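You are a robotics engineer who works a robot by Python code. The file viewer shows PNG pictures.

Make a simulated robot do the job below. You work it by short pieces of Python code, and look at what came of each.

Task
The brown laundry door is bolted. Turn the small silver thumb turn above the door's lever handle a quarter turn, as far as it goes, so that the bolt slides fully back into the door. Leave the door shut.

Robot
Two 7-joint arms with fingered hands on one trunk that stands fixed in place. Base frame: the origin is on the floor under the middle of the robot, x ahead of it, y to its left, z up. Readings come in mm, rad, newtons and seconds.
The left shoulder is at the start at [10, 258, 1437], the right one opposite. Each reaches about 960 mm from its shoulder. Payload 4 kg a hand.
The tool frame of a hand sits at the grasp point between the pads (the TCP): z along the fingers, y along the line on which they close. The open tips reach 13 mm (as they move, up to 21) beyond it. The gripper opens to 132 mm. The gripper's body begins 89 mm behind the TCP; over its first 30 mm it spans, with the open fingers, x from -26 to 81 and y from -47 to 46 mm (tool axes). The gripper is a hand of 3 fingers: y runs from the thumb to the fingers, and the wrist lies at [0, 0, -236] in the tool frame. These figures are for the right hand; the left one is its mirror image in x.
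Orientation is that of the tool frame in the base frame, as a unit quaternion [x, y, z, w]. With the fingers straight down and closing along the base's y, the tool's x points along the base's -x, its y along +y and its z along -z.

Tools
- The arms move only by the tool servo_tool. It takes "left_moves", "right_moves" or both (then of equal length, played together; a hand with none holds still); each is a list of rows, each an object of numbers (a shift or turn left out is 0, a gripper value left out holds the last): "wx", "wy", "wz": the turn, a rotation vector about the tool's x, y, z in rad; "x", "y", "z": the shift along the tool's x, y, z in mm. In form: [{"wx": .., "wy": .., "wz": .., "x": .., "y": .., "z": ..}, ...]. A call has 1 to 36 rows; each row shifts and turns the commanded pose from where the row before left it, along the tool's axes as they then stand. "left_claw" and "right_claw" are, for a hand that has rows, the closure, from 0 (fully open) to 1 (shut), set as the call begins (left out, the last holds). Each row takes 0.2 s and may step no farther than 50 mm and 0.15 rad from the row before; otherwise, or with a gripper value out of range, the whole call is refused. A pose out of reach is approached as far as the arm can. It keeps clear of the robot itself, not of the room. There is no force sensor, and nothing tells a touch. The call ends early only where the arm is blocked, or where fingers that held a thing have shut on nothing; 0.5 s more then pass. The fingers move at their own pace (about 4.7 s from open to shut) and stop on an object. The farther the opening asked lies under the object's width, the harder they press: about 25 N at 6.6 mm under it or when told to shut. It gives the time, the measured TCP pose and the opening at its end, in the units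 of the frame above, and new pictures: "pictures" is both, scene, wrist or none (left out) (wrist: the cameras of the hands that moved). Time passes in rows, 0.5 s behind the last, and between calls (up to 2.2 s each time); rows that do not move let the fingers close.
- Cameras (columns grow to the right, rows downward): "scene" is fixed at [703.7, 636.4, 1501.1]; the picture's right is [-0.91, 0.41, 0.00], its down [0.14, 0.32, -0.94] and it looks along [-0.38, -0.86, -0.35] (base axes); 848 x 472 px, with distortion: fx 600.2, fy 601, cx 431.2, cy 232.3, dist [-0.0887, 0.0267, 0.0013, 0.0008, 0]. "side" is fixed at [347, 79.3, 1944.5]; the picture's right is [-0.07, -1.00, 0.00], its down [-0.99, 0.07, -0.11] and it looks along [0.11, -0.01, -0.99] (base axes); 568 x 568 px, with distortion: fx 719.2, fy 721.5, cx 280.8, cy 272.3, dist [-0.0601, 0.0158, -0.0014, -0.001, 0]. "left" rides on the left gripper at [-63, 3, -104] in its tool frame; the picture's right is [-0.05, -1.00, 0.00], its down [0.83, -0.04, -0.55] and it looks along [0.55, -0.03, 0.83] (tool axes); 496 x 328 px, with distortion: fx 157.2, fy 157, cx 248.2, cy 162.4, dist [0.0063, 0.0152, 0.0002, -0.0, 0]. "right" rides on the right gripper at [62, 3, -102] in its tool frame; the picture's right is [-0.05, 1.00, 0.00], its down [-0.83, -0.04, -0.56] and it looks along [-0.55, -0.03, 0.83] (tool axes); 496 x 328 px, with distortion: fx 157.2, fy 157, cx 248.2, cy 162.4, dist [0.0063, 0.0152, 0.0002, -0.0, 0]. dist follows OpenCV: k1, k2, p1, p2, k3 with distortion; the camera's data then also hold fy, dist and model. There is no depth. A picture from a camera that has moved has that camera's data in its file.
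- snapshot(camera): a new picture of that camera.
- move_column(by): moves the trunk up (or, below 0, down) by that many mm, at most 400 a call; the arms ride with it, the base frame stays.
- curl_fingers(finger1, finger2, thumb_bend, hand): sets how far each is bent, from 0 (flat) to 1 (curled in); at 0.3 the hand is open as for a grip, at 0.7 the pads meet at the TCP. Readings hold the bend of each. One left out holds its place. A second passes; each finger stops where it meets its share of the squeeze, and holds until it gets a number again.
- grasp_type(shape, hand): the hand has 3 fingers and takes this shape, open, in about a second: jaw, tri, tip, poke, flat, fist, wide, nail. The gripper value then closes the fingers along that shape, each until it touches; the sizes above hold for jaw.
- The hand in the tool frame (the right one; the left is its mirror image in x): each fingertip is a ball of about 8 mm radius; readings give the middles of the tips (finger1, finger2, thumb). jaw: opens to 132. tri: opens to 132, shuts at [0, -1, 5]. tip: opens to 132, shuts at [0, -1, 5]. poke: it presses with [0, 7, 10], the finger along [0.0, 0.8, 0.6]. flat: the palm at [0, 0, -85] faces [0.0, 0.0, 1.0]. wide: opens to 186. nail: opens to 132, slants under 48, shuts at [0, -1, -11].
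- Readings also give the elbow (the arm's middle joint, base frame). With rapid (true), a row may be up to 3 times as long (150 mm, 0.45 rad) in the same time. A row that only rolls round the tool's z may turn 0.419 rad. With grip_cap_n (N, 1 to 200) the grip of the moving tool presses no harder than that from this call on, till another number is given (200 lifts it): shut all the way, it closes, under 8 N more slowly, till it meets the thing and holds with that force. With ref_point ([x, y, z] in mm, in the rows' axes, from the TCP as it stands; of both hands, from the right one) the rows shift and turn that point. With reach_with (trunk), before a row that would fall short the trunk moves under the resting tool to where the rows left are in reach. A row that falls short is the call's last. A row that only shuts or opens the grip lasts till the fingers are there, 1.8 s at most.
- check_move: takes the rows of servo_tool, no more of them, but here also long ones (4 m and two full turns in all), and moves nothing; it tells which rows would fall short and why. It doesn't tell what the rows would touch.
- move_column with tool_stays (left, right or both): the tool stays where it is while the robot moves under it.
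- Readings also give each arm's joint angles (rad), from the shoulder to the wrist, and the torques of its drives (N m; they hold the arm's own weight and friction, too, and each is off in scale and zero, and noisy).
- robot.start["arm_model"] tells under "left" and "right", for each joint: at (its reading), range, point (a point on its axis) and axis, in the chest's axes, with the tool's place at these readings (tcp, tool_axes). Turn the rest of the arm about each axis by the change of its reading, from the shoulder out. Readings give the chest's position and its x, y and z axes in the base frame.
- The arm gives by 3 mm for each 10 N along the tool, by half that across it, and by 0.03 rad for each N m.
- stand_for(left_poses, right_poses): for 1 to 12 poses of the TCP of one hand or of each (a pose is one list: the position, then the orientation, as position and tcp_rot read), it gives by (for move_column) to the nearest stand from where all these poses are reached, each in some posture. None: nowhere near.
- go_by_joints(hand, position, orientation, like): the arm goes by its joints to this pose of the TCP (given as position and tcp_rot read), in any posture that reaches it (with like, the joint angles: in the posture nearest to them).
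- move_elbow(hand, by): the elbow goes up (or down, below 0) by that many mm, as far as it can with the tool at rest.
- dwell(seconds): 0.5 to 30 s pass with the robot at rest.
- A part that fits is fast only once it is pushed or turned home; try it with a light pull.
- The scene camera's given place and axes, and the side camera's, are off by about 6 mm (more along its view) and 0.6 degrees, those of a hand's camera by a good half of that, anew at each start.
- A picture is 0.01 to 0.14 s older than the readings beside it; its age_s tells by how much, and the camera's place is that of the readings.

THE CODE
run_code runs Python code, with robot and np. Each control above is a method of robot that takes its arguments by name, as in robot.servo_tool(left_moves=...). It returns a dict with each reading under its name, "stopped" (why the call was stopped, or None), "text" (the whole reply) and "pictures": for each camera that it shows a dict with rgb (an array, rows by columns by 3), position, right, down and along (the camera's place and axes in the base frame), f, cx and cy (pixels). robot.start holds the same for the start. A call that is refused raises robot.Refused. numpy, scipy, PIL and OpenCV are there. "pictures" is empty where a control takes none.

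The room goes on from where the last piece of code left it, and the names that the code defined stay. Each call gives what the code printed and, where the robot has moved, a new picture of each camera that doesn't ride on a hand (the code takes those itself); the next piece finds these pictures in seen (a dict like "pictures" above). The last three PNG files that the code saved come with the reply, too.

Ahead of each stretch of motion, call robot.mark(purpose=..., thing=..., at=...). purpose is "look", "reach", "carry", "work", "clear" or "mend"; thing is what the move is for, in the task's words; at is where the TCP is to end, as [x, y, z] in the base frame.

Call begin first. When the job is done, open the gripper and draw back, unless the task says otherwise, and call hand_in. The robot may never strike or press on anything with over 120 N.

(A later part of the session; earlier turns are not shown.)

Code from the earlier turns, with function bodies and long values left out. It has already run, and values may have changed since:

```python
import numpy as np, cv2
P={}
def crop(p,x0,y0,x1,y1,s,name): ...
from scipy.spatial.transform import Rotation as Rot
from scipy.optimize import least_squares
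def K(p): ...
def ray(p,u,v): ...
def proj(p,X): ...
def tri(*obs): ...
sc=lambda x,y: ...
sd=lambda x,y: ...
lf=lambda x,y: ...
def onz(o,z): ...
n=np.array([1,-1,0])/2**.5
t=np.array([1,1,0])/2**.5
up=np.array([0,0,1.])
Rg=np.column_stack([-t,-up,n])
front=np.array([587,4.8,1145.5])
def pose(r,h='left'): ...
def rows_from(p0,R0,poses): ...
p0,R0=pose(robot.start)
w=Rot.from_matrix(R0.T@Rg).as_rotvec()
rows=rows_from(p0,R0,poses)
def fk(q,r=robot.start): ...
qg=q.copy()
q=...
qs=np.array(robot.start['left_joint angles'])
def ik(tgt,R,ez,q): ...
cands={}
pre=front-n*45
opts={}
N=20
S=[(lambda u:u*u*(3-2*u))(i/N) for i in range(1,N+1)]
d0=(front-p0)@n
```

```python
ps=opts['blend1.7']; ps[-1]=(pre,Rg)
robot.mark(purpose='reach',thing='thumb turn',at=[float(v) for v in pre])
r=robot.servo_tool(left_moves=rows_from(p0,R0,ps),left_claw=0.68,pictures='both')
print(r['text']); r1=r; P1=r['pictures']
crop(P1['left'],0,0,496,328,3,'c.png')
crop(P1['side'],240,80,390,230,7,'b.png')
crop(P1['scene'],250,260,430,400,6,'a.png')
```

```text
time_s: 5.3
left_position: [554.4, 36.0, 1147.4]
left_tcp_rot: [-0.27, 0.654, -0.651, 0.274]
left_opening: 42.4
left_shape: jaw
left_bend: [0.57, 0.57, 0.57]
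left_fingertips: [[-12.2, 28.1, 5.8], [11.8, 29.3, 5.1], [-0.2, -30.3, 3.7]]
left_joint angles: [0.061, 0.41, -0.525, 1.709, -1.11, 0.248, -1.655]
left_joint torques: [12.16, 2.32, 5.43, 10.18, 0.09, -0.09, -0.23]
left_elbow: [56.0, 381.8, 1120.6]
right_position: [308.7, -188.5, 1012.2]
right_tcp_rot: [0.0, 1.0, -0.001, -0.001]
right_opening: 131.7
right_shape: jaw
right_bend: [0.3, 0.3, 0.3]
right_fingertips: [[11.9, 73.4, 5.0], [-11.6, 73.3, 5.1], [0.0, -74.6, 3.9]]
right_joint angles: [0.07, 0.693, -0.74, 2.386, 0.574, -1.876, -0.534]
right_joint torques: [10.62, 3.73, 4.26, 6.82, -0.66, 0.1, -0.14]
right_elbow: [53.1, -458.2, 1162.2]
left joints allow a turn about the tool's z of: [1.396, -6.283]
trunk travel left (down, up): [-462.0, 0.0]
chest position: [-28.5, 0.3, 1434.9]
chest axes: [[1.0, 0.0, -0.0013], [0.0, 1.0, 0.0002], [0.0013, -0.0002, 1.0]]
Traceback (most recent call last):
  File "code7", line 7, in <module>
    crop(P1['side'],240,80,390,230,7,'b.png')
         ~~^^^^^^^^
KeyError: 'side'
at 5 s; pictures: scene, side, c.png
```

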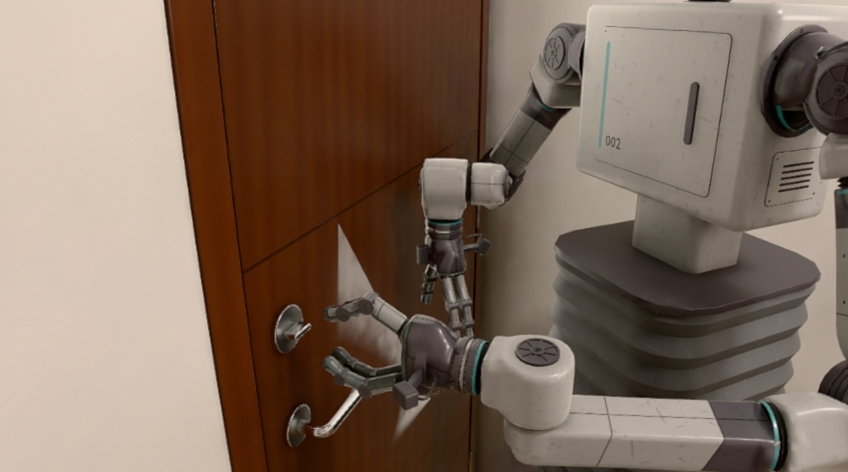

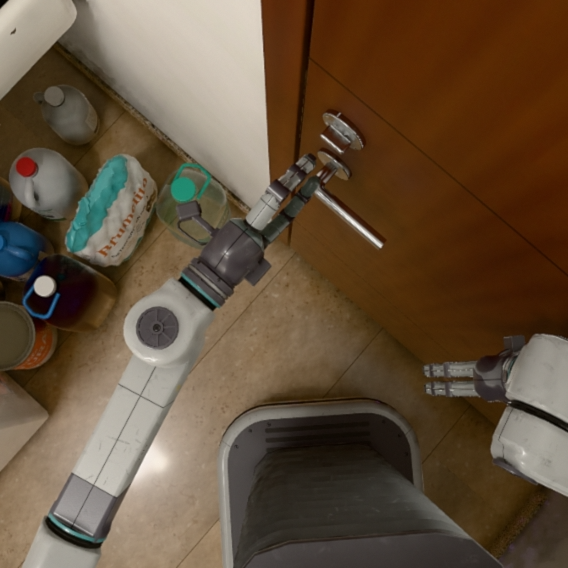

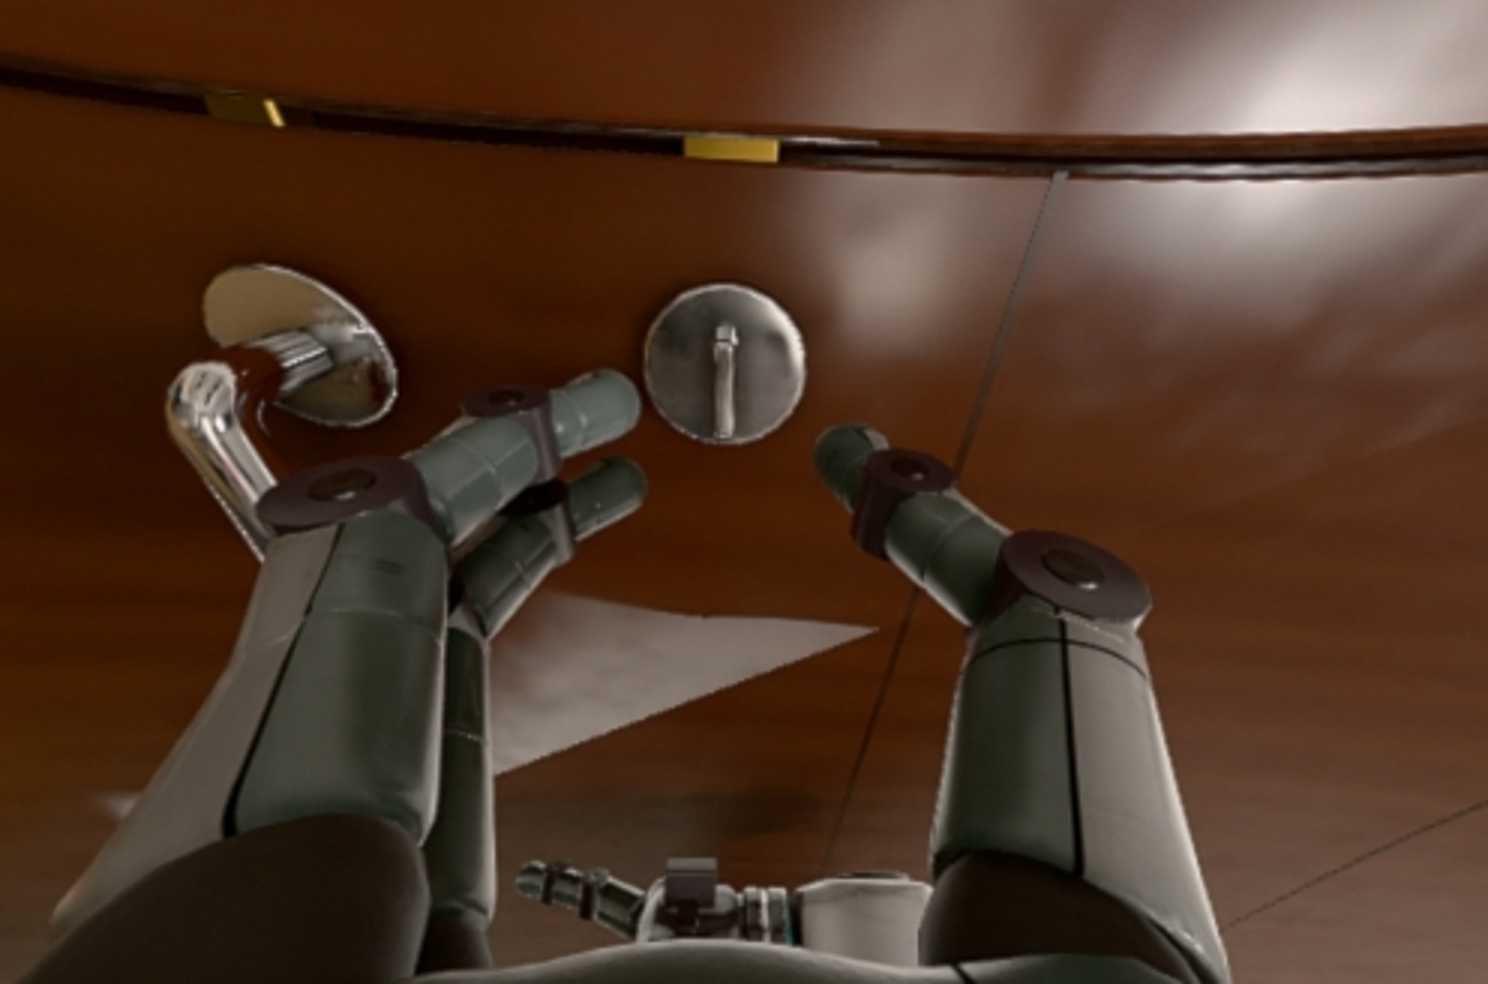

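```python
P1['side']=seen['side']
print({k:v for k,v in P1['left'].items() if k!='rgb'})
crop(P1['left'],190,80,310,180,10,'c.png')
crop(P1['side'],270,95,380,215,9,'b.png')
crop(P1['scene'],260,285,380,395,9,'a.png')
p1,R1=pose(r1)
print(robot.check_move(left_moves=[{'z':17}]*3+[{'wz':.1}]*19)['text'])
q1=np.array(r1['left_joint angles'])
tg=front+n*5
for dz in (0,-50,-100,-150,-200):
    rr=dict(r1);rr['chest position']=np.array(r1['chest position'])+[0,0,dz]
    q=q1.copy()
    for ey in (380,350,320,290):
        def f(q):
            a,b,pts,_=fk(q,rr);return np.r_[(a-tg)/100,Rot.from_matrix(b.T@Rg).as_rotvec()*3,(pts[3][1]-ey)/100]
        q=least_squares(f,q).x
        print(dz,ey,q.round(2),fk(q,rr)[2][3].round())
```

```text
{'position': array([ 526. ,  155.2, 1144.6]), 'right': array([0.0362, 0.0336, 0.9988]), 'down': array([-0.9793, -0.1977,  0.0422]), 'along': array([ 0.1989, -0.9797,  0.0256]), 'f': 157.2, 'cx': 248.2, 'cy': 162.4, 'fy': 157.0, 'dist': array([ 0.0063,  0.0152,  0.0002, -0.    ,  0.    ]), 'model': 'radial', 'age_s': 0.096}
left hand would fall short: row 19, 20, 21, 22 (row 19: joint 7 at its end (1 is at the shoulder); short by 0.0 mm and 0.07 rad; another posture of the arm reaches the last pose; with reach_with the robot looks for a place from which the rows are in reach)
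left fingertips at the last pose, as now bent (base frame): [[611.0, 14.0, 1168.0], [617.0, 19.0, 1146.0], [574.0, -22.0, 1138.0]]
0 380 [ 0.26  0.43 -0.79  1.65 -0.42  0.06 -2.24] [ 111.  380. 1135.]
0 350 [ 0.19  0.33 -0.6   1.56 -1.08  0.23 -1.68] [  97.  350. 1120.]
0 320 [ 0.14  0.22 -0.46  1.55 -1.32  0.35 -1.56] [  83.  320. 1109.]
0 290 [ 0.1   0.13 -0.34  1.54 -1.47  0.45 -1.51] [  73.  290. 1102.]
-50 380 [ 0.28  0.42 -0.62  1.65 -1.39  0.2  -1.25] [ 121.  380. 1088.]
-50 350 [ 0.21  0.32 -0.49  1.64 -1.54  0.32 -1.2 ] [ 105.  350. 1072.]
-50 320 [ 0.16  0.22 -0.38  1.65 -1.64  0.42 -1.21] [  92.  320. 1061.]
-50 290 [ 0.13  0.12 -0.29  1.65 -1.72  0.51 -1.23] [  82.  290. 1054.]
-100 380 [ 0.31  0.41 -0.51  1.73 -1.8   0.32 -0.8 ] [ 133.  380. 1043.]
-100 350 [ 0.25  0.31 -0.41  1.74 -1.83  0.42 -0.87] [ 119.  350. 1027.]
-100 320 [ 0.21  0.21 -0.33  1.74 -1.87  0.5  -0.93] [ 107.  320. 1015.]
-100 290 [ 0.17  0.12 -0.25  1.74 -1.91  0.58 -0.99] [  97.  290. 1008.]
-150 380 [ 0.37  0.41 -0.45  1.81 -2.    0.44 -0.53] [ 151.  380. 1001.]
-150 350 [ 0.32  0.31 -0.37  1.81 -2.01  0.52 -0.63] [138. 350. 984.]
-150 320 [ 0.27  0.21 -0.29  1.82 -2.03  0.6  -0.72] [128. 320. 973.]
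-150 290 [ 0.24  0.11 -0.23  1.82 -2.05  0.67 -0.79] [119. 290. 965.]
-200 380 [ 0.45  0.4  -0.42  1.87 -2.12  0.55 -0.36] [174. 380. 964.]
-200 350 [ 0.4   0.3  -0.34  1.87 -2.12  0.62 -0.46] [163. 350. 946.]
-200 320 [ 0.36  0.21 -0.27  1.87 -2.13  0.69 -0.54] [154. 320. 934.]
-200 290 [ 0.32  0.11 -0.21  1.87 -2.15  0.76 -0.62] [146. 290. 925.]
at 5 s; pictures: scene, side, c.png, b.png, a.png
```

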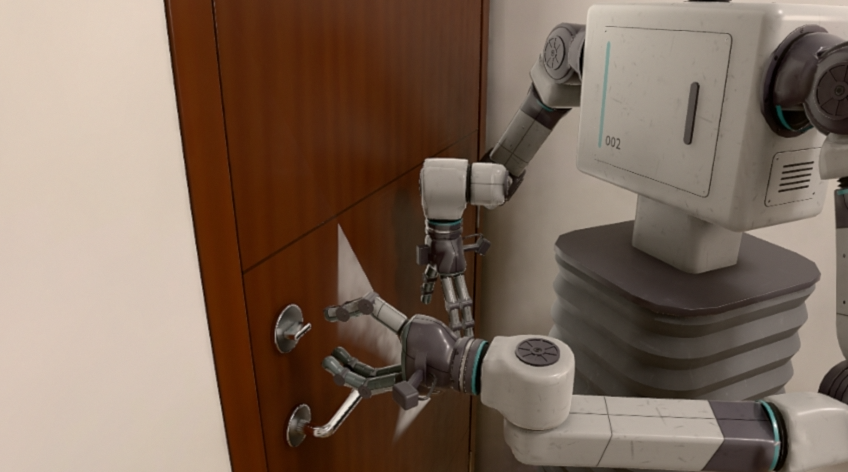

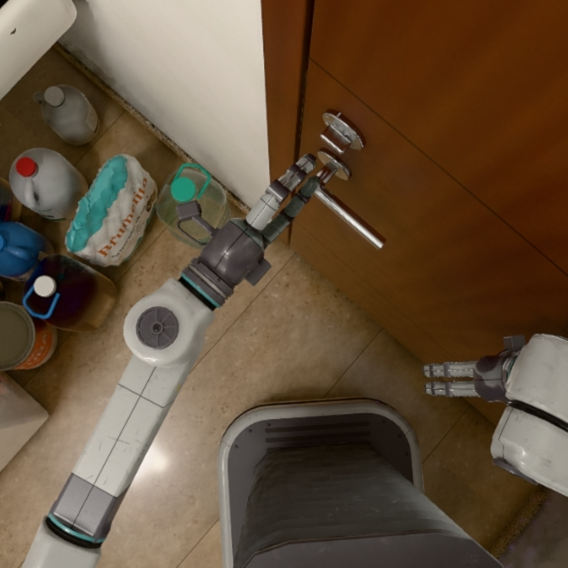

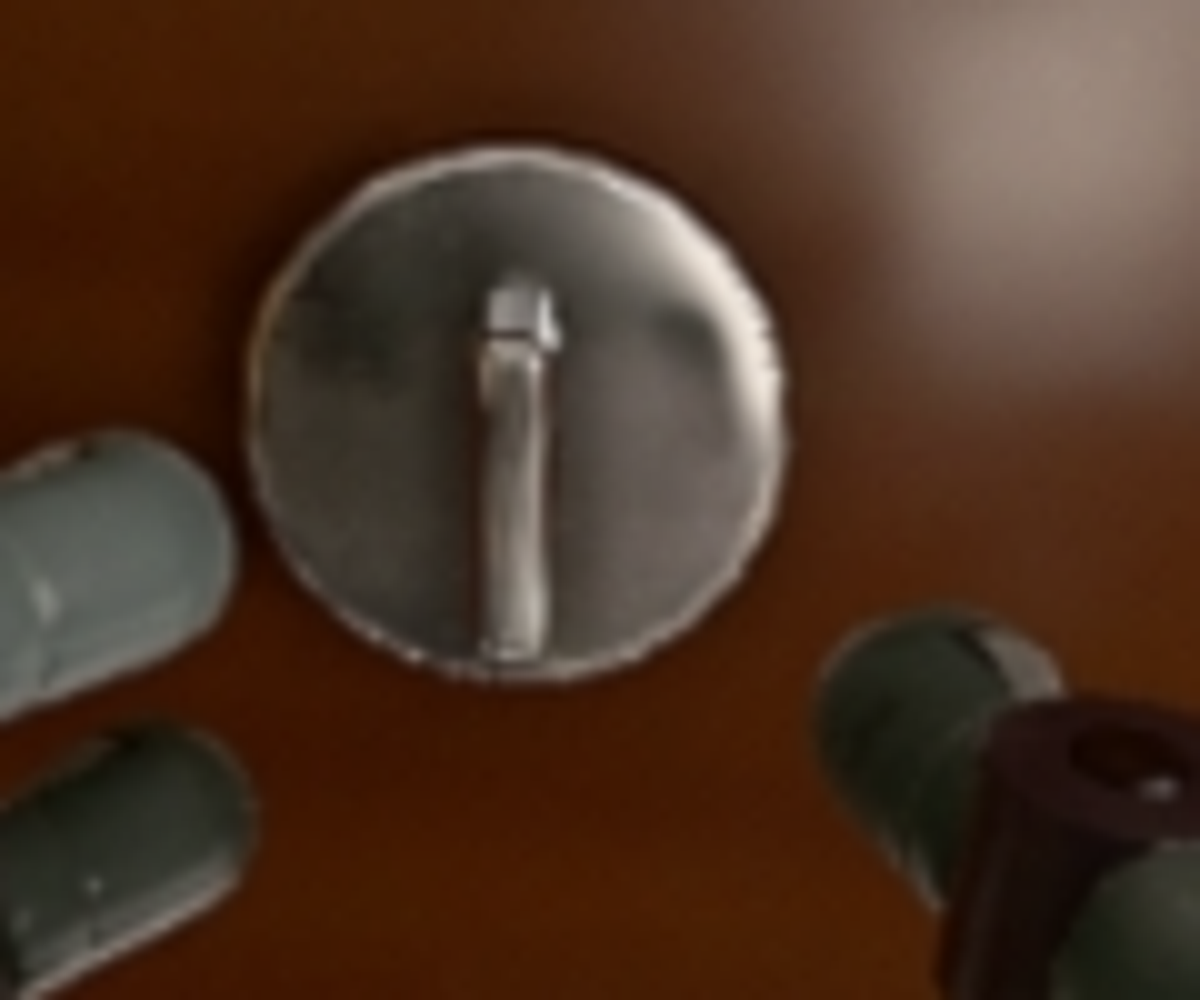

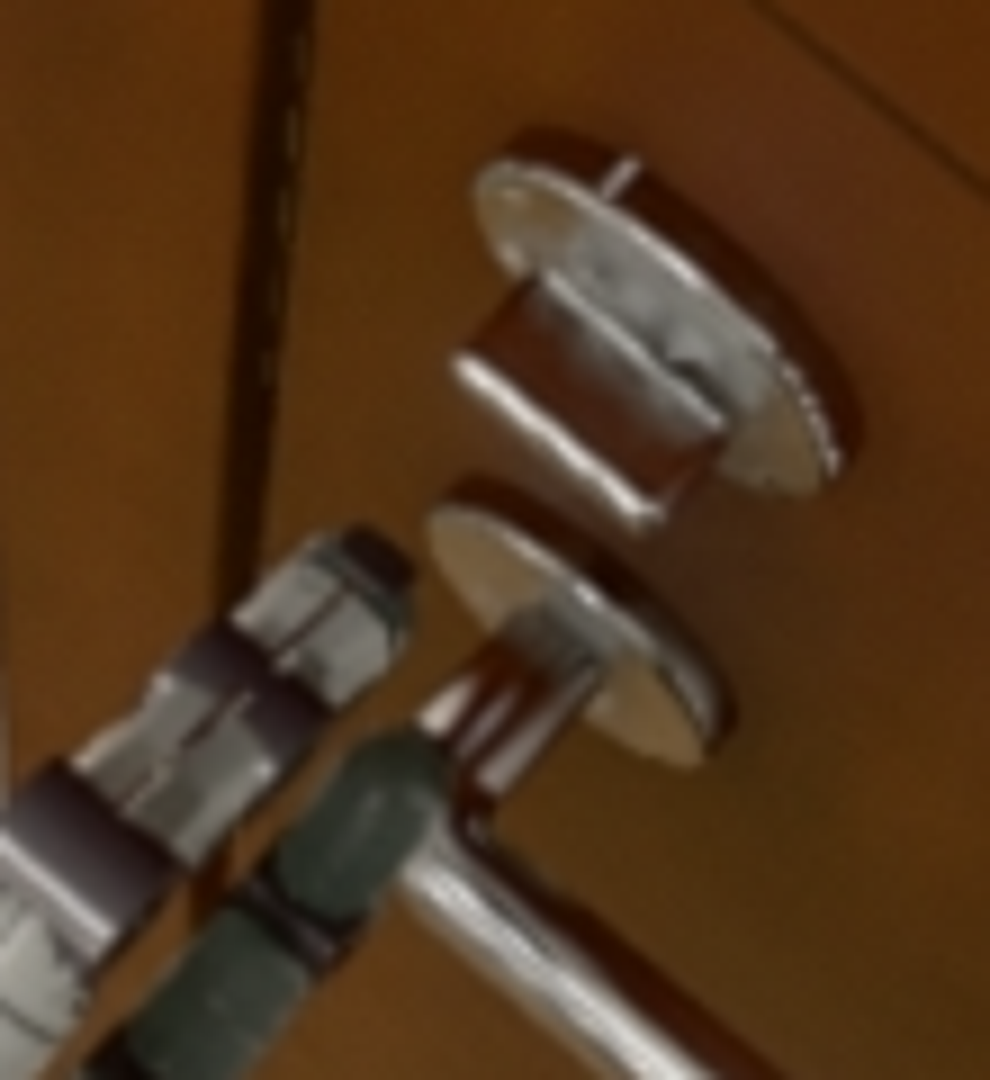

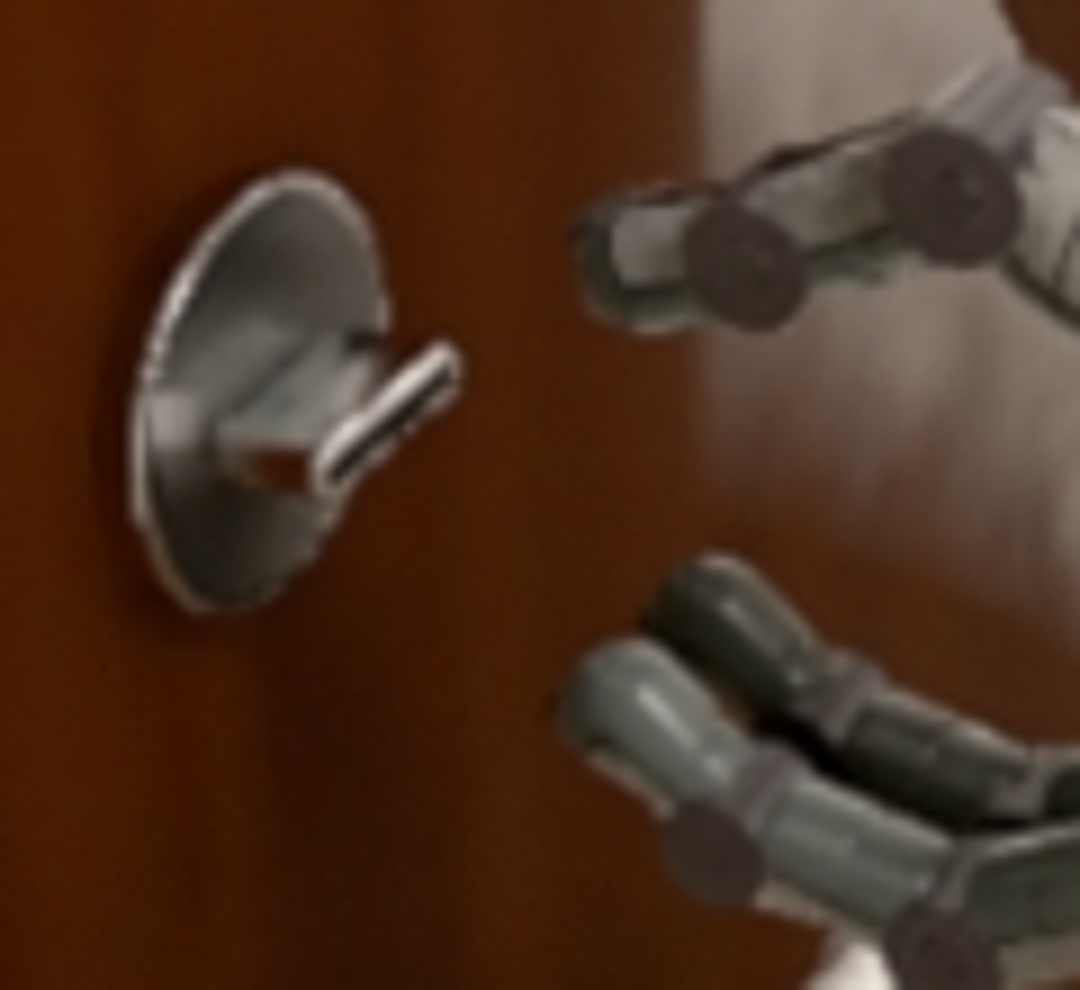

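```python
def px(x0,y0,s): return lambda x,y:np.array([x0+(x+.5)/s-.5,y0+(y+.5)/s-.5])
H=px(190,80,10);SD=px(270,95,9);SC=px(260,285,9);H0=px(340,0,6);H3=px(0,0,3)
tips=[p1+R1@np.array(v) for v in r1['left_fingertips']]
def pert(p,e):
    A=np.array([p['right'],p['down'],p['along']]).T;B=A@Rot.from_rotvec(e[3:]).as_matrix()
    d=dict(p);d['position']=p['position']+A@e[:3];d['right'],d['down'],d['along']=B.T;return d
rim={'h':[H(*a) for a in [(246,405),(789,420),(520,143),(520,686),(325,222),(712,222),(325,605),(708,608)]],
     'sc':[SC(*a) for a in [(295,168),(130,440),(215,614),(388,300),(185,258),(150,560),(360,205)]],
     'sd':[SD(*a) for a in [(473,190),(512,158),(690,255),(843,462),(800,497),(500,262),(790,360)]],
     'h0':[H0(*a) for a in [(930,60),(720,270),(865,212),(590,70)]]}
def model(x):
    c=x[:3];a=x[3];nn=np.array([np.cos(a),np.sin(a),0]);tt=np.array([-nn[1],nn[0],0]);return c,nn,tt,x[4],x[5],x[6]
def res(x,show=False):
    c,nn,tt,rad,dep,hw=model(x)
    C={'h':pert(P1['left'],x[7:13]),'h0':pert(P['left'],x[7:13]),'sc':pert(P['scene'],x[13:19]),'sd':pert(P['side'],x[19:25])}
    L=c-nn*dep+tt*hw;Rr=c-nn*dep-tt*hw;c2=c+up*x[25];G=x[26:29]
    obs=[('h',L,H(513,345),.7),('h',Rr,H(516,652),.7),('sc',L,SC(326,478),.6),('sc',Rr,SC(452,358),.6),('sd',L,SD(452,366),.6),('sd',Rr,SD(648,532),.6),
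         ('h0',L,H0(575,152),.8),('h0',Rr,H0(593,297),.8),
         ('h',tips[0],H(125,540),1),('h',tips[1],H(155,820),1),('h',tips[2],H(930,715),1.2),
         ('sc',tips[0],SC(622,703),.8),('sc',tips[1],SC(705,616),.8),('sc',tips[2],SC(640,268),.8),('sd',tips[2],SD(350,590),.8),('sd',tips[1],SD(392,790),.8),
         ('sc',c2,np.array(sc(297,873)[1:]),.8),('sd',c2,np.array(sd(232,424)[1:]),.8),('h',c2,H3(305,350),2),('h0',c2,H0(218,230),1),
         ('sc',G,np.array([243.3,273]),1.2),('sd',G,np.array([309.5,58]),1.2),('h',G,H3(1060,176),1)]
    out=[]
    for k,X,uv,s in obs:
        e=(proj(C[k],X)[0]-uv);out+=list(e/s)
        if show: print(k,X.round(),e.round(1))
    th=np.linspace(0,2*np.pi,1440)
    circ=c+rad*(np.outer(np.cos(th),tt)+np.outer(np.sin(th),up))
    for k,pts in rim.items():
        pc=proj(C[k],circ)
        for uv in pts:
            i=min(np.argmin(((pc-uv)**2).sum(1)),1438);d=pc[i+1]-pc[i];d/=np.linalg.norm(d);e=d[0]*(uv-pc[i])[1]-d[1]*(uv-pc[i])[0];out.append(e/.5)
    # groove: level line in the door
    gl=G-np.outer(np.linspace(0,800,1600),tt)
    for k,uv in [('sd',np.array([567,278.])),('sc',np.array([420,165.])),('sc',np.array([476,131.])),('h',H3(826,866)),('h',H3(968,445))]:
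        pc=proj(C[k],gl);i=min(np.argmin(((pc-uv)**2).sum(1)),1598);d=pc[i+1]-pc[i];d/=np.linalg.norm(d);out.append((d[0]*(uv-pc[i])[1]-d[1]*(uv-pc[i])[0])/1.2)
    out+=list(x[7:10]/2.5)+list(x[10:13]/.005)+list(x[13:16]/[4,4,8])+list(x[16:19]/.008)+list(x[19:22]/[4,4,8])+list(x[22:25]/.008)
    return np.array(out)
x0=np.r_[600,-9,1145,-np.pi/4,30,22,16,np.zeros(18),-143,645,45,1245]
s=least_squares(res,x0,x_scale='jac');res(s.x,True)
c,nn,tt,rad,dep,hw=model(s.x)
print(s.cost,c.round(1),np.degrees(s.x[3]),rad,dep,hw,s.x[7:].round(3))
cov=np.linalg.inv(s.jac.T@s.jac);print('sd',np.sqrt(np.diag(cov))[:7].round(3))
print('rose in tool',(R1.T@(c-p1)).round(1))
```

```text
h [ 597.   14. 1145.] [0.3 0. ]
h [ 574.   -8. 1145.] [-0.6  0.6]
sc [ 597.   14. 1145.] [-0.4 -0.2]
sc [ 574.   -8. 1145.] [0.3 0.5]
sd [ 597.   14. 1145.] [ 0.6 -0.5]
sd [ 574.   -8. 1145.] [ 0.4 -0.6]
h0 [ 597.   14. 1145.] [-0.6  0.9]
h0 [ 574.   -8. 1145.] [-0.4  0.3]
h [ 567.   41. 1119.] [ 1.1 -1. ]
h [ 550.   24. 1118.] [-0.3 -0.8]
h [ 557.   33. 1178.] [-1.1  0.9]
sc [ 567.   41. 1119.] [-1.  -0.5]
sc [ 550.   24. 1118.] [0.3 0. ]
sc [ 557.   33. 1178.] [ 0.5 -1. ]
sd [ 557.   33. 1178.] [-0.9  2. ]
sd [ 550.   24. 1118.] [ 0.5 -0.6]
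sc [ 600.  -11. 1001.] [0.  0.6]
sd [ 600.  -11. 1001.] [-0.5  0. ]
h [ 600.  -11. 1001.] [2.  0.7]
h0 [ 600.  -11. 1001.] [ 0.4 -0.2]
sc [ 647.   29. 1244.] [ 0.5 -0.7]
sd [ 647.   29. 1244.] [-1.4 -0.6]
h [ 647.   29. 1244.] [-0.   0.4]
32.12667097813536 [ 599.6  -11.2 1145.2] -45.30117105078719 29.93426689951992 19.867050023358594 16.195579478457848 [ 4.724000e+00  2.369000e+00  6.553000e+00 -4.000000e-03 -0.000000e+00
  5.000000e-03  2.021000e+00 -2.881000e+00  2.700000e-01 -4.000000e-03
  2.000000e-03  2.000000e-03 -1.907000e+00  1.213000e+00  7.434000e+00
  8.000000e-03  6.000000e-03  1.000000e-03 -1.443520e+02  6.473250e+02
  2.892400e+01  1.243801e+03]
sd [0.211 0.592 0.401 0.005 0.2   0.325 0.303]
rose in tool [ 1.7  2.1 65.3]
at 5 s; pictures: none, as the robot has not moved
```

```python
gp=np.array([0,-.5,5.])
A=c-nn*12.0
Rb=np.column_stack([-tt,-up,nn])
def at(ang,tilt,back=0):
    R=Rot.from_rotvec(nn*ang).as_matrix()@Rb@Rot.from_rotvec([0,np.radians(tilt),0]).as_matrix()
    return A-nn*back-R@gp,R
def line(pa,Ra,pb,Rb_,N):
    w=Rot.from_matrix(Ra.T@Rb_).as_rotvec()
    return [(pa+(pb-pa)*s,Ra@Rot.from_rotvec(w*s).as_matrix()) for s in [(lambda u:u*u*(3-2*u))(i/N) for i in range(1,N+1)]]
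for tilt in (2,3,4,5):
    for sg in (1,-1):
        ps=line(p1,R1,*at(0,tilt),7)+[at(sg*.1*i,tilt) for i in range(1,21)]
        print(tilt,sg,robot.check_move(left_moves=rows_from(p1,R1,ps))['text'].split('\n')[0])
```

```text
2 1 left hand would fall short: row 24, 25, 26, 27 (row 24: joint 7 at its end (1 is at the shoulder); short by 0.0 mm and 0.07 rad; another posture of the arm reaches the last pose; with reach_with the robot looks for a place from which the rows are in reach)
2 -1 every row is in reach
3 1 left hand would fall short: row 25, 26, 27 (row 25: joint 7 at its end (1 is at the shoulder); short by 0.0 mm and 0.087 rad; another posture of the arm reaches the last pose; with reach_with the robot looks for a place from which the rows are in reach)
3 -1 every row is in reach
4 1 left hand would fall short: row 26, 27 (row 26: joint 7 at its end (1 is at the shoulder); short by 0.0 mm and 0.087 rad; another posture of the arm reaches the last pose; with reach_with the robot looks for a place from which the rows are in reach)
4 -1 every row is in reach
5 1 left hand would fall short: row 27 (row 27: joint 7 at its end (1 is at the shoulder); short by 0.0 mm and 0.087 rad; another posture of the arm reaches the last pose; with reach_with the robot looks for a place from which the rows are in reach)
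5 -1 every row is in reach
at 5 s; pictures: scene, side
```

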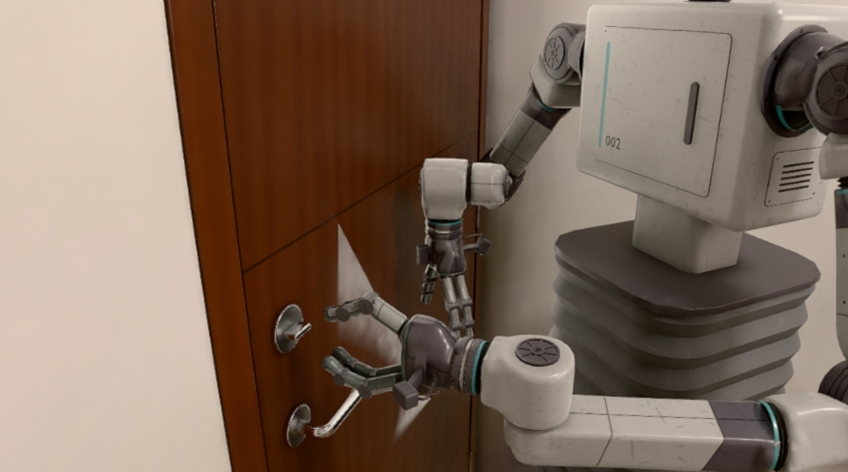

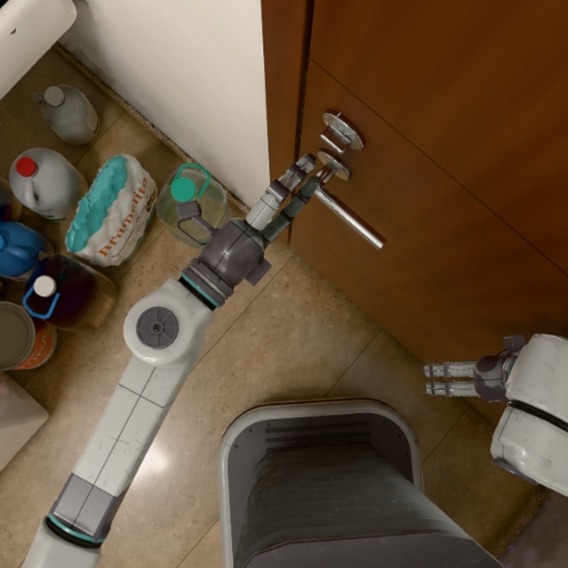

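```python
TILT=5
pg,RG=at(0,TILT)
robot.mark(purpose='reach',thing='thumb turn',at=[float(v) for v in pg])
r=robot.servo_tool(left_moves=rows_from(p1,R1,line(p1,R1,pg,RG,7)),left_claw=0.83,pictures='wrist')
def brief(r):
    for k in ['stopped','time_s','left_position','left_opening','left_bend','left_fingertips','left_joint angles','left_joint torques']: print(k,r[k])
    p,R=pose(r);print('turn about door axes (t,up,n)',(np.array([tt,up,nn])@Rot.from_matrix(R@RG.T).as_rotvec()).round(3),'grip pt off',(np.array([tt,up,nn])@(p+R@gp-A)).round(1))
def look():
    Q={k:robot.snapshot(camera=k)['pictures'][k] for k in ('left','side','scene')}
    crop(Q['left'],130,0,370,200,5,'c.png');crop(Q['side'],285,95,380,190,9,'b.png');crop(Q['scene'],260,285,360,375,9,'a.png');return Q
brief(r);r2=r;P2=look()
```

```text
stopped None
time_s 7.1
left_position [587.4, 1.6, 1145.7]
left_opening 20.9
left_bend [0.63, 0.63, 0.64]
left_fingertips [[-12.2, 19.6, 5.7], [12.0, 19.4, 5.7], [1.0, -20.5, 4.0]]
left_joint angles [0.206, 0.337, -0.571, 1.538, -1.08, 0.358, -1.67]
left_joint torques [14.3, 0.98, 5.27, 10.28, 0.07, -0.19, -0.19]
turn about door axes (t,up,n) [-0.001 -0.003 -0.004] grip pt off [-0.1  1.  -0.7]
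at 7 s; pictures: scene, side, c.png, b.png, a.png
```

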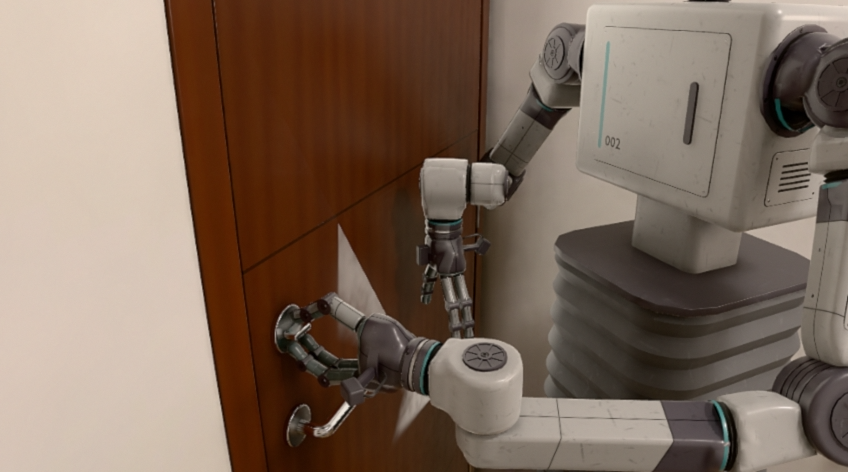

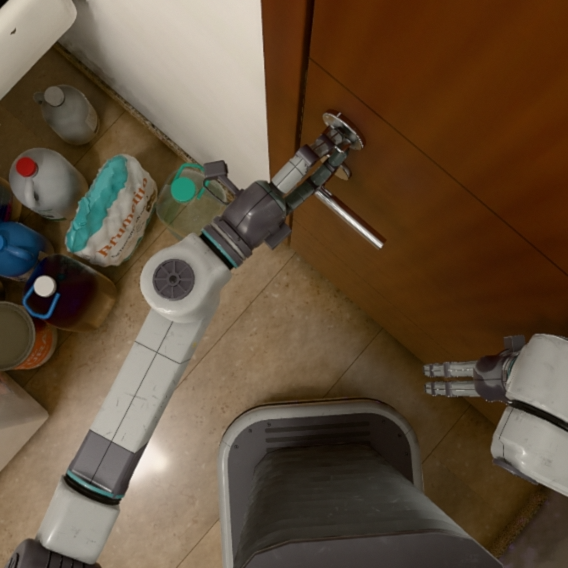

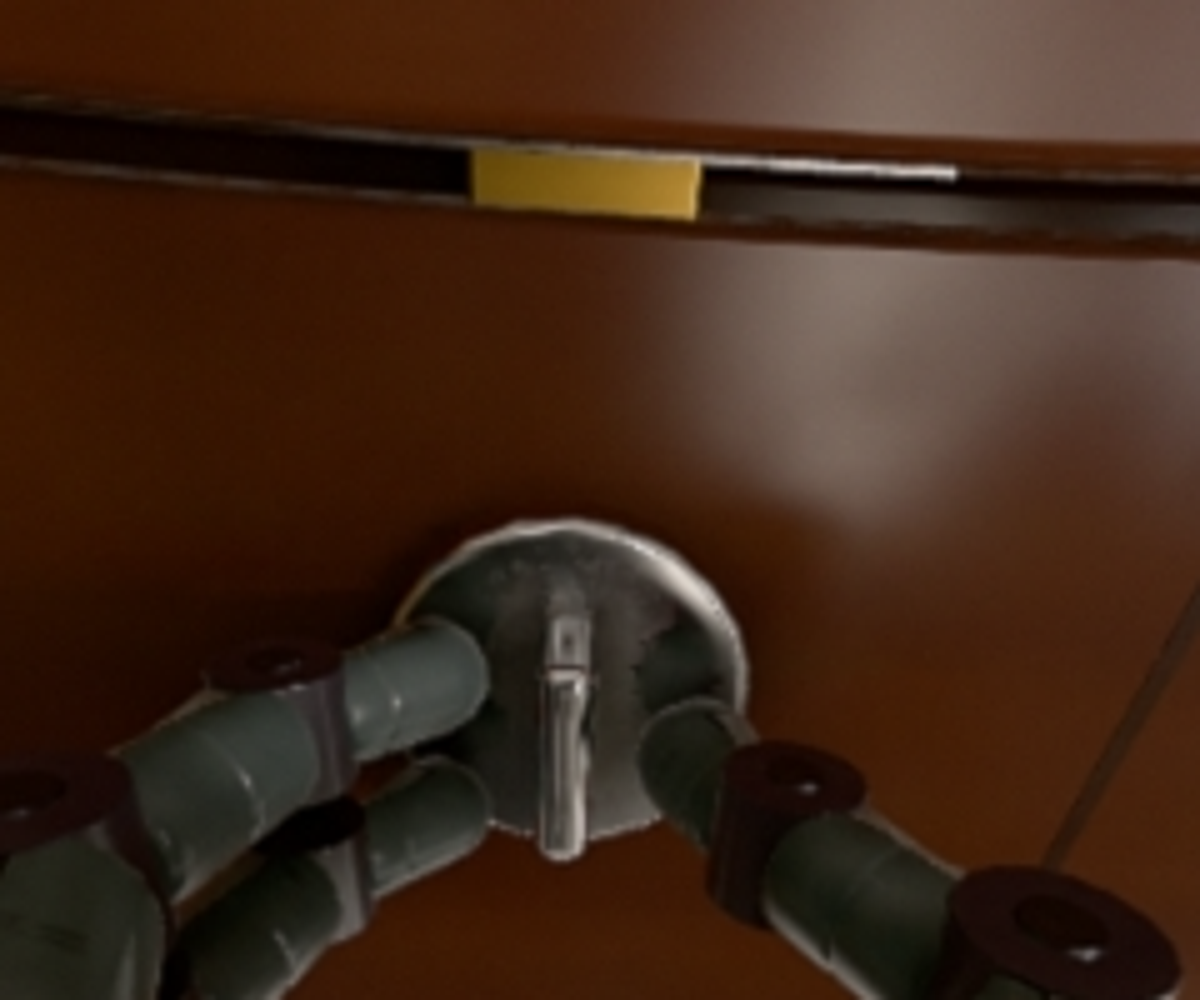

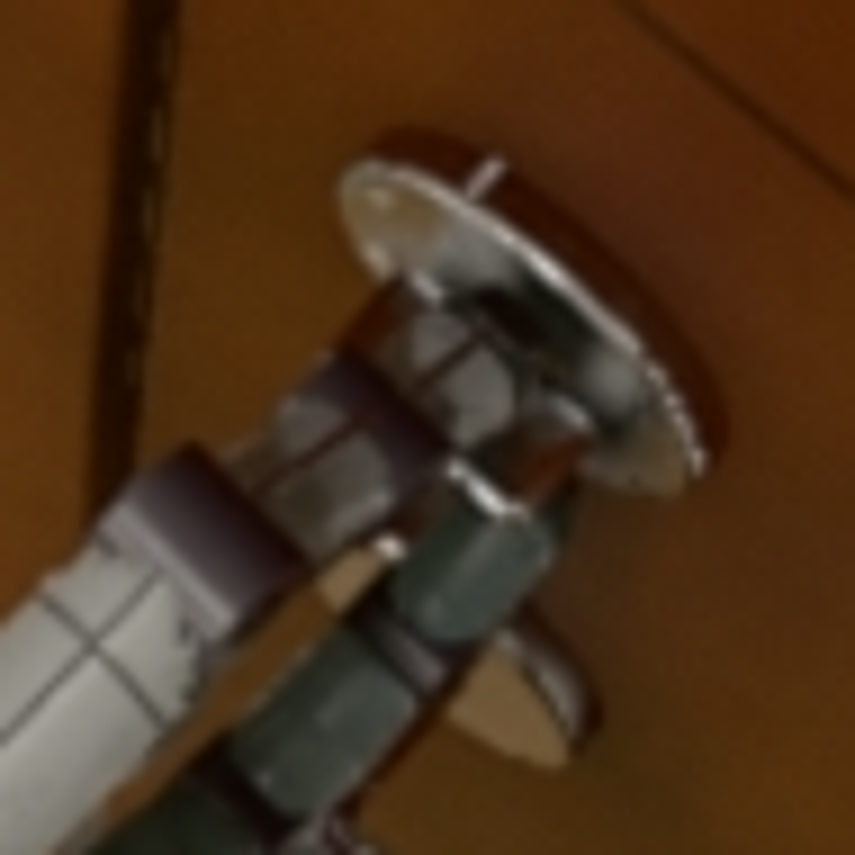

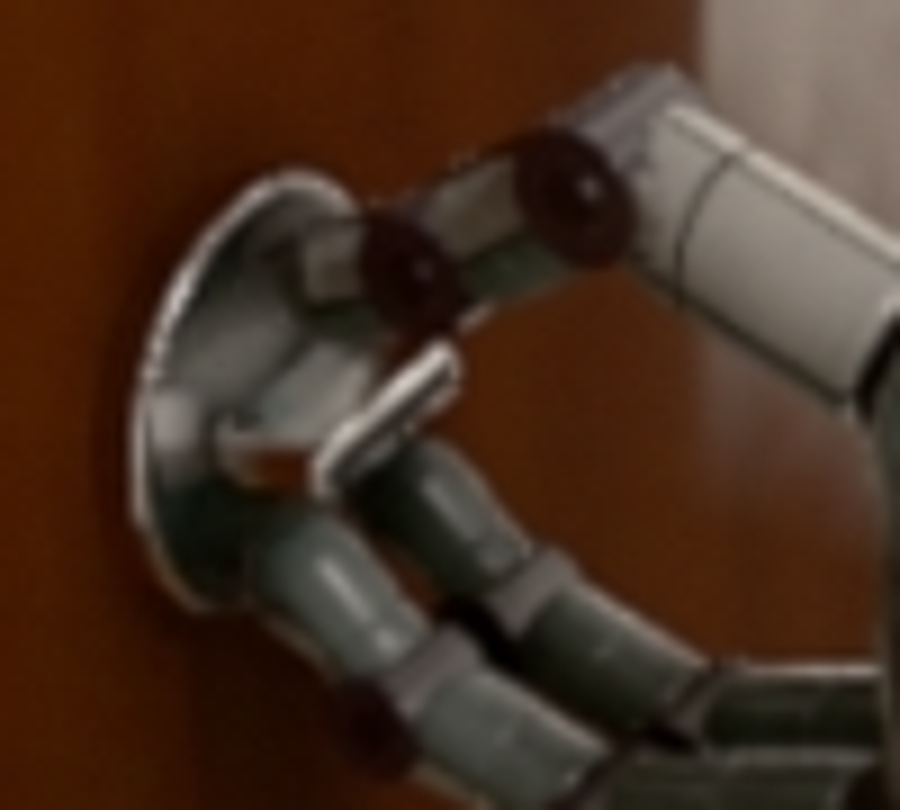

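```python
r=robot.servo_tool(left_moves=[{}],left_claw=1.0);brief(r);r3=r
if 2<r['left_opening']<10:
    robot.mark(purpose='work',thing='thumb turn',at=[float(v) for v in at(np.pi/2,TILT)[0]])
    r=robot.servo_tool(left_moves=rows_from(pg,RG,[at(a,TILT) for a in (.07,.16,.25)]));brief(r);r4=r
P4=look()
```

```text
stopped None
time_s 8.7
left_position [587.7, 1.6, 1145.6]
left_opening 4.2
left_bend [0.7, 0.7, 0.69]
left_fingertips [[-12.0, 8.8, 5.0], [11.4, 8.5, 4.6], [0.0, -10.6, 2.8]]
left_joint angles [0.206, 0.339, -0.572, 1.539, -1.082, 0.356, -1.667]
left_joint torques [14.64, 0.98, 5.77, 10.06, 0.18, -0.16, -0.23]
turn about door axes (t,up,n) [ 0.001 -0.    -0.003] grip pt off [ 0.1  0.9 -0.5]
stopped None
time_s 9.6
left_position [587.8, 1.6, 1145.5]
left_opening 4.2
left_bend [0.7, 0.7, 0.69]
left_fingertips [[-12.0, 8.8, 5.0], [11.4, 8.5, 4.6], [0.0, -10.6, 2.8]]
left_joint angles [0.208, 0.337, -0.559, 1.543, -1.164, 0.363, -1.836]
left_joint torques [14.97, 0.58, 6.38, 10.51, 0.32, -0.14, -0.32]
turn about door axes (t,up,n) [-0.001  0.001  0.245] grip pt off [ 0.1  0.7 -0.4]
at 10 s; pictures: scene, side, c.png, b.png, a.png
```

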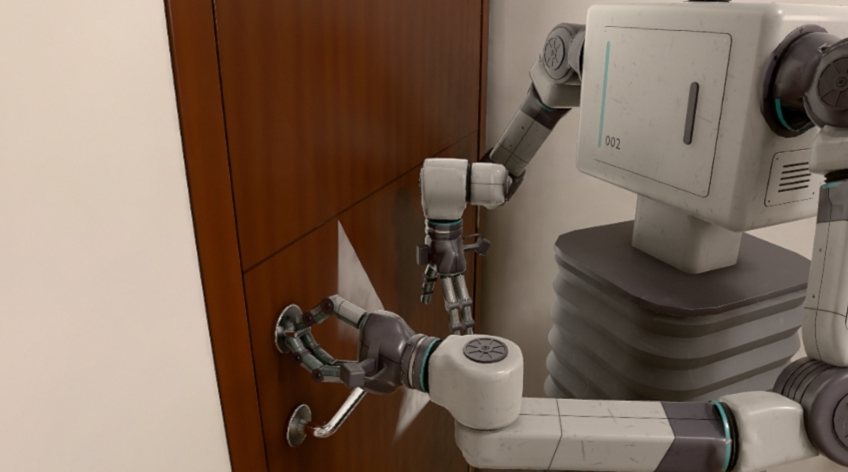

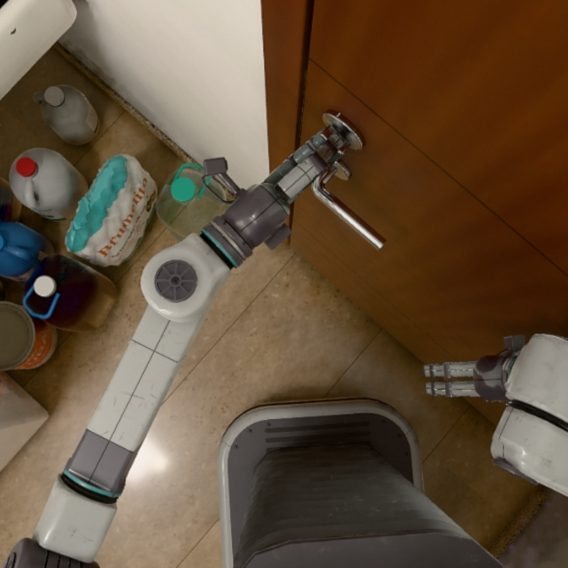

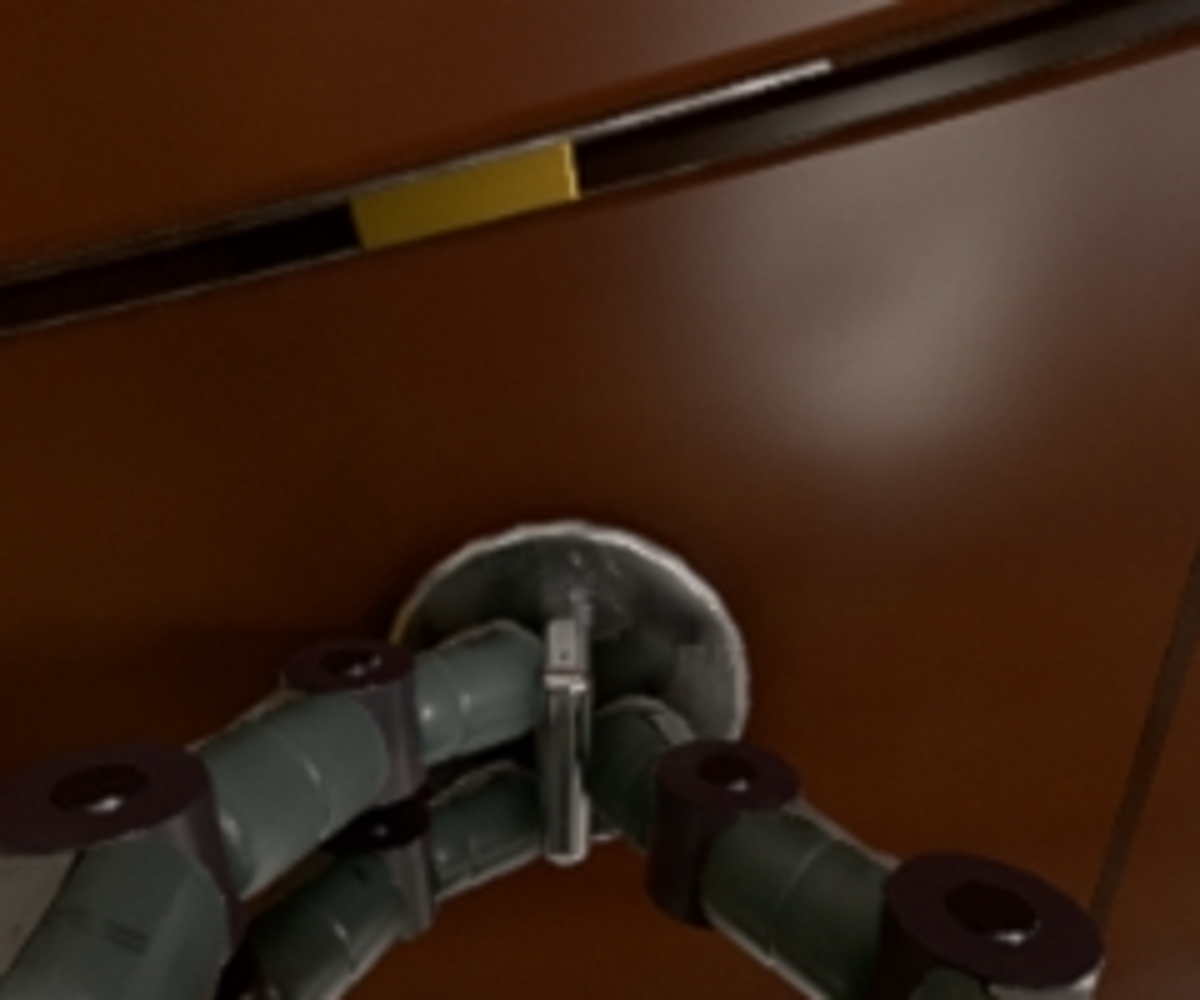

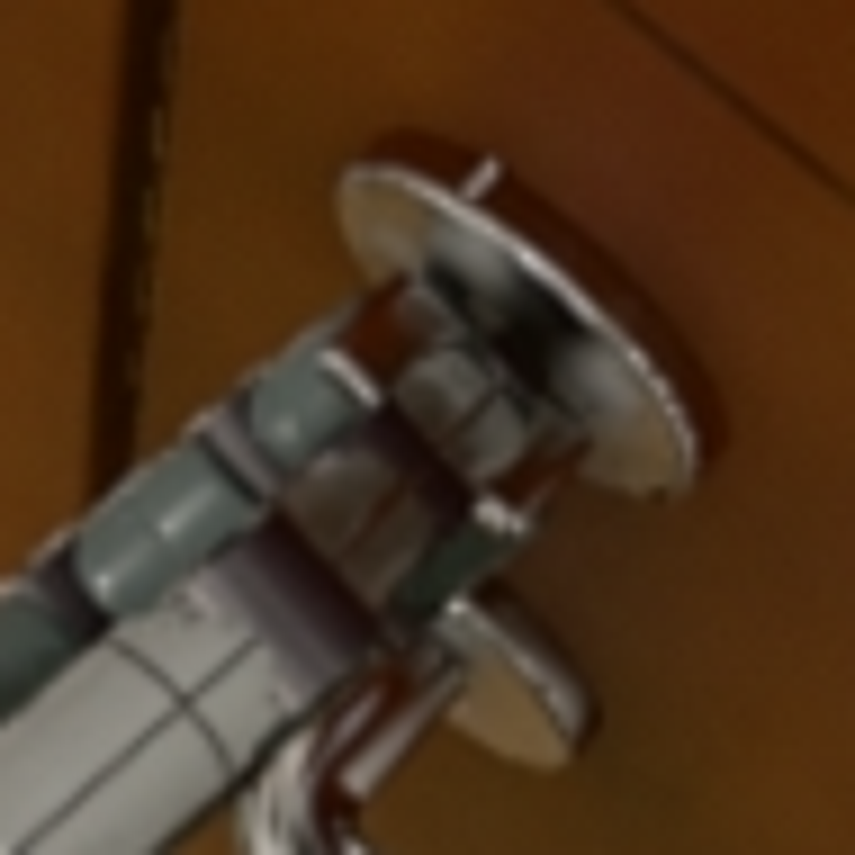

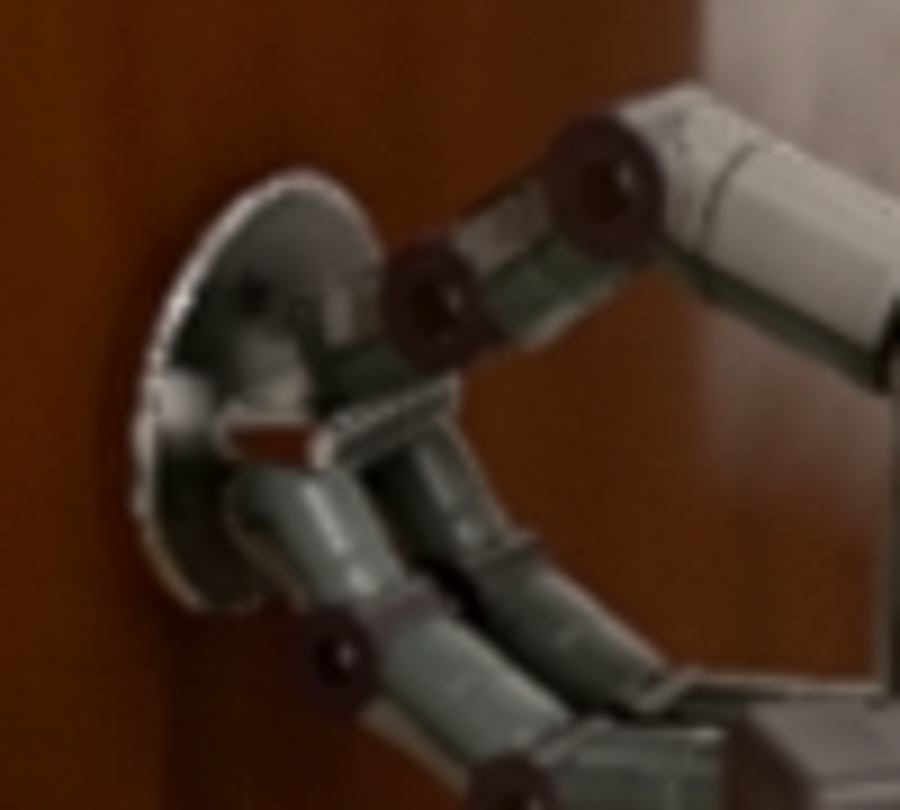

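```python
angs=list(np.linspace(.25,1.5,10)[1:])+[1.57,1.61]
r=robot.servo_tool(left_moves=rows_from(*at(.25,TILT),[at(a,TILT) for a in angs]));brief(r);r5=r
print(r['text'][-500:])
P5=look();crop(P5['left'],100,20,340,220,5,'c.png')
```

```text
stopped None
time_s 12.1
left_position [587.7, 1.5, 1144.0]
left_opening 4.2
left_bend [0.69, 0.7, 0.69]
left_fingertips [[-12.0, 8.8, 5.0], [11.4, 8.5, 4.6], [0.0, -10.6, 2.8]]
left_joint angles [0.208, 0.361, -0.546, 1.6, -1.532, 0.291, -2.81]
left_joint torques [18.89, -0.91, 7.39, 13.85, 0.92, -0.69, -0.27]
turn about door axes (t,up,n) [-3.000e-03 -1.000e-03  1.607e+00] grip pt off [-0.  -1.6 -0.4]
: [0.3, 0.3, 0.3]
right_fingertips: [[11.9, 73.4, 5.0], [-11.6, 73.3, 5.1], [0.0, -74.6, 3.9]]
right_joint angles: [0.068, 0.695, -0.74, 2.389, 0.574, -1.876, -0.534]
right_joint torques: [10.27, 4.01, 4.28, 6.64, -0.63, 0.08, -0.15]
right_elbow: [53.1, -458.2, 1162.2]
left joints allow a turn about the tool's z of: [0.175, -6.283]
trunk travel left (down, up): [-462.0, 0.0]
chest position: [-26.8, -0.8, 1436.3]
chest axes: [[1.0, 0.0001, -0.0022], [-0.0001, 1.0, 0.0001], [0.0022, -0.0001, 1.0]]
at 12 s; pictures: scene, side, b.png, a.png, c.png
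```

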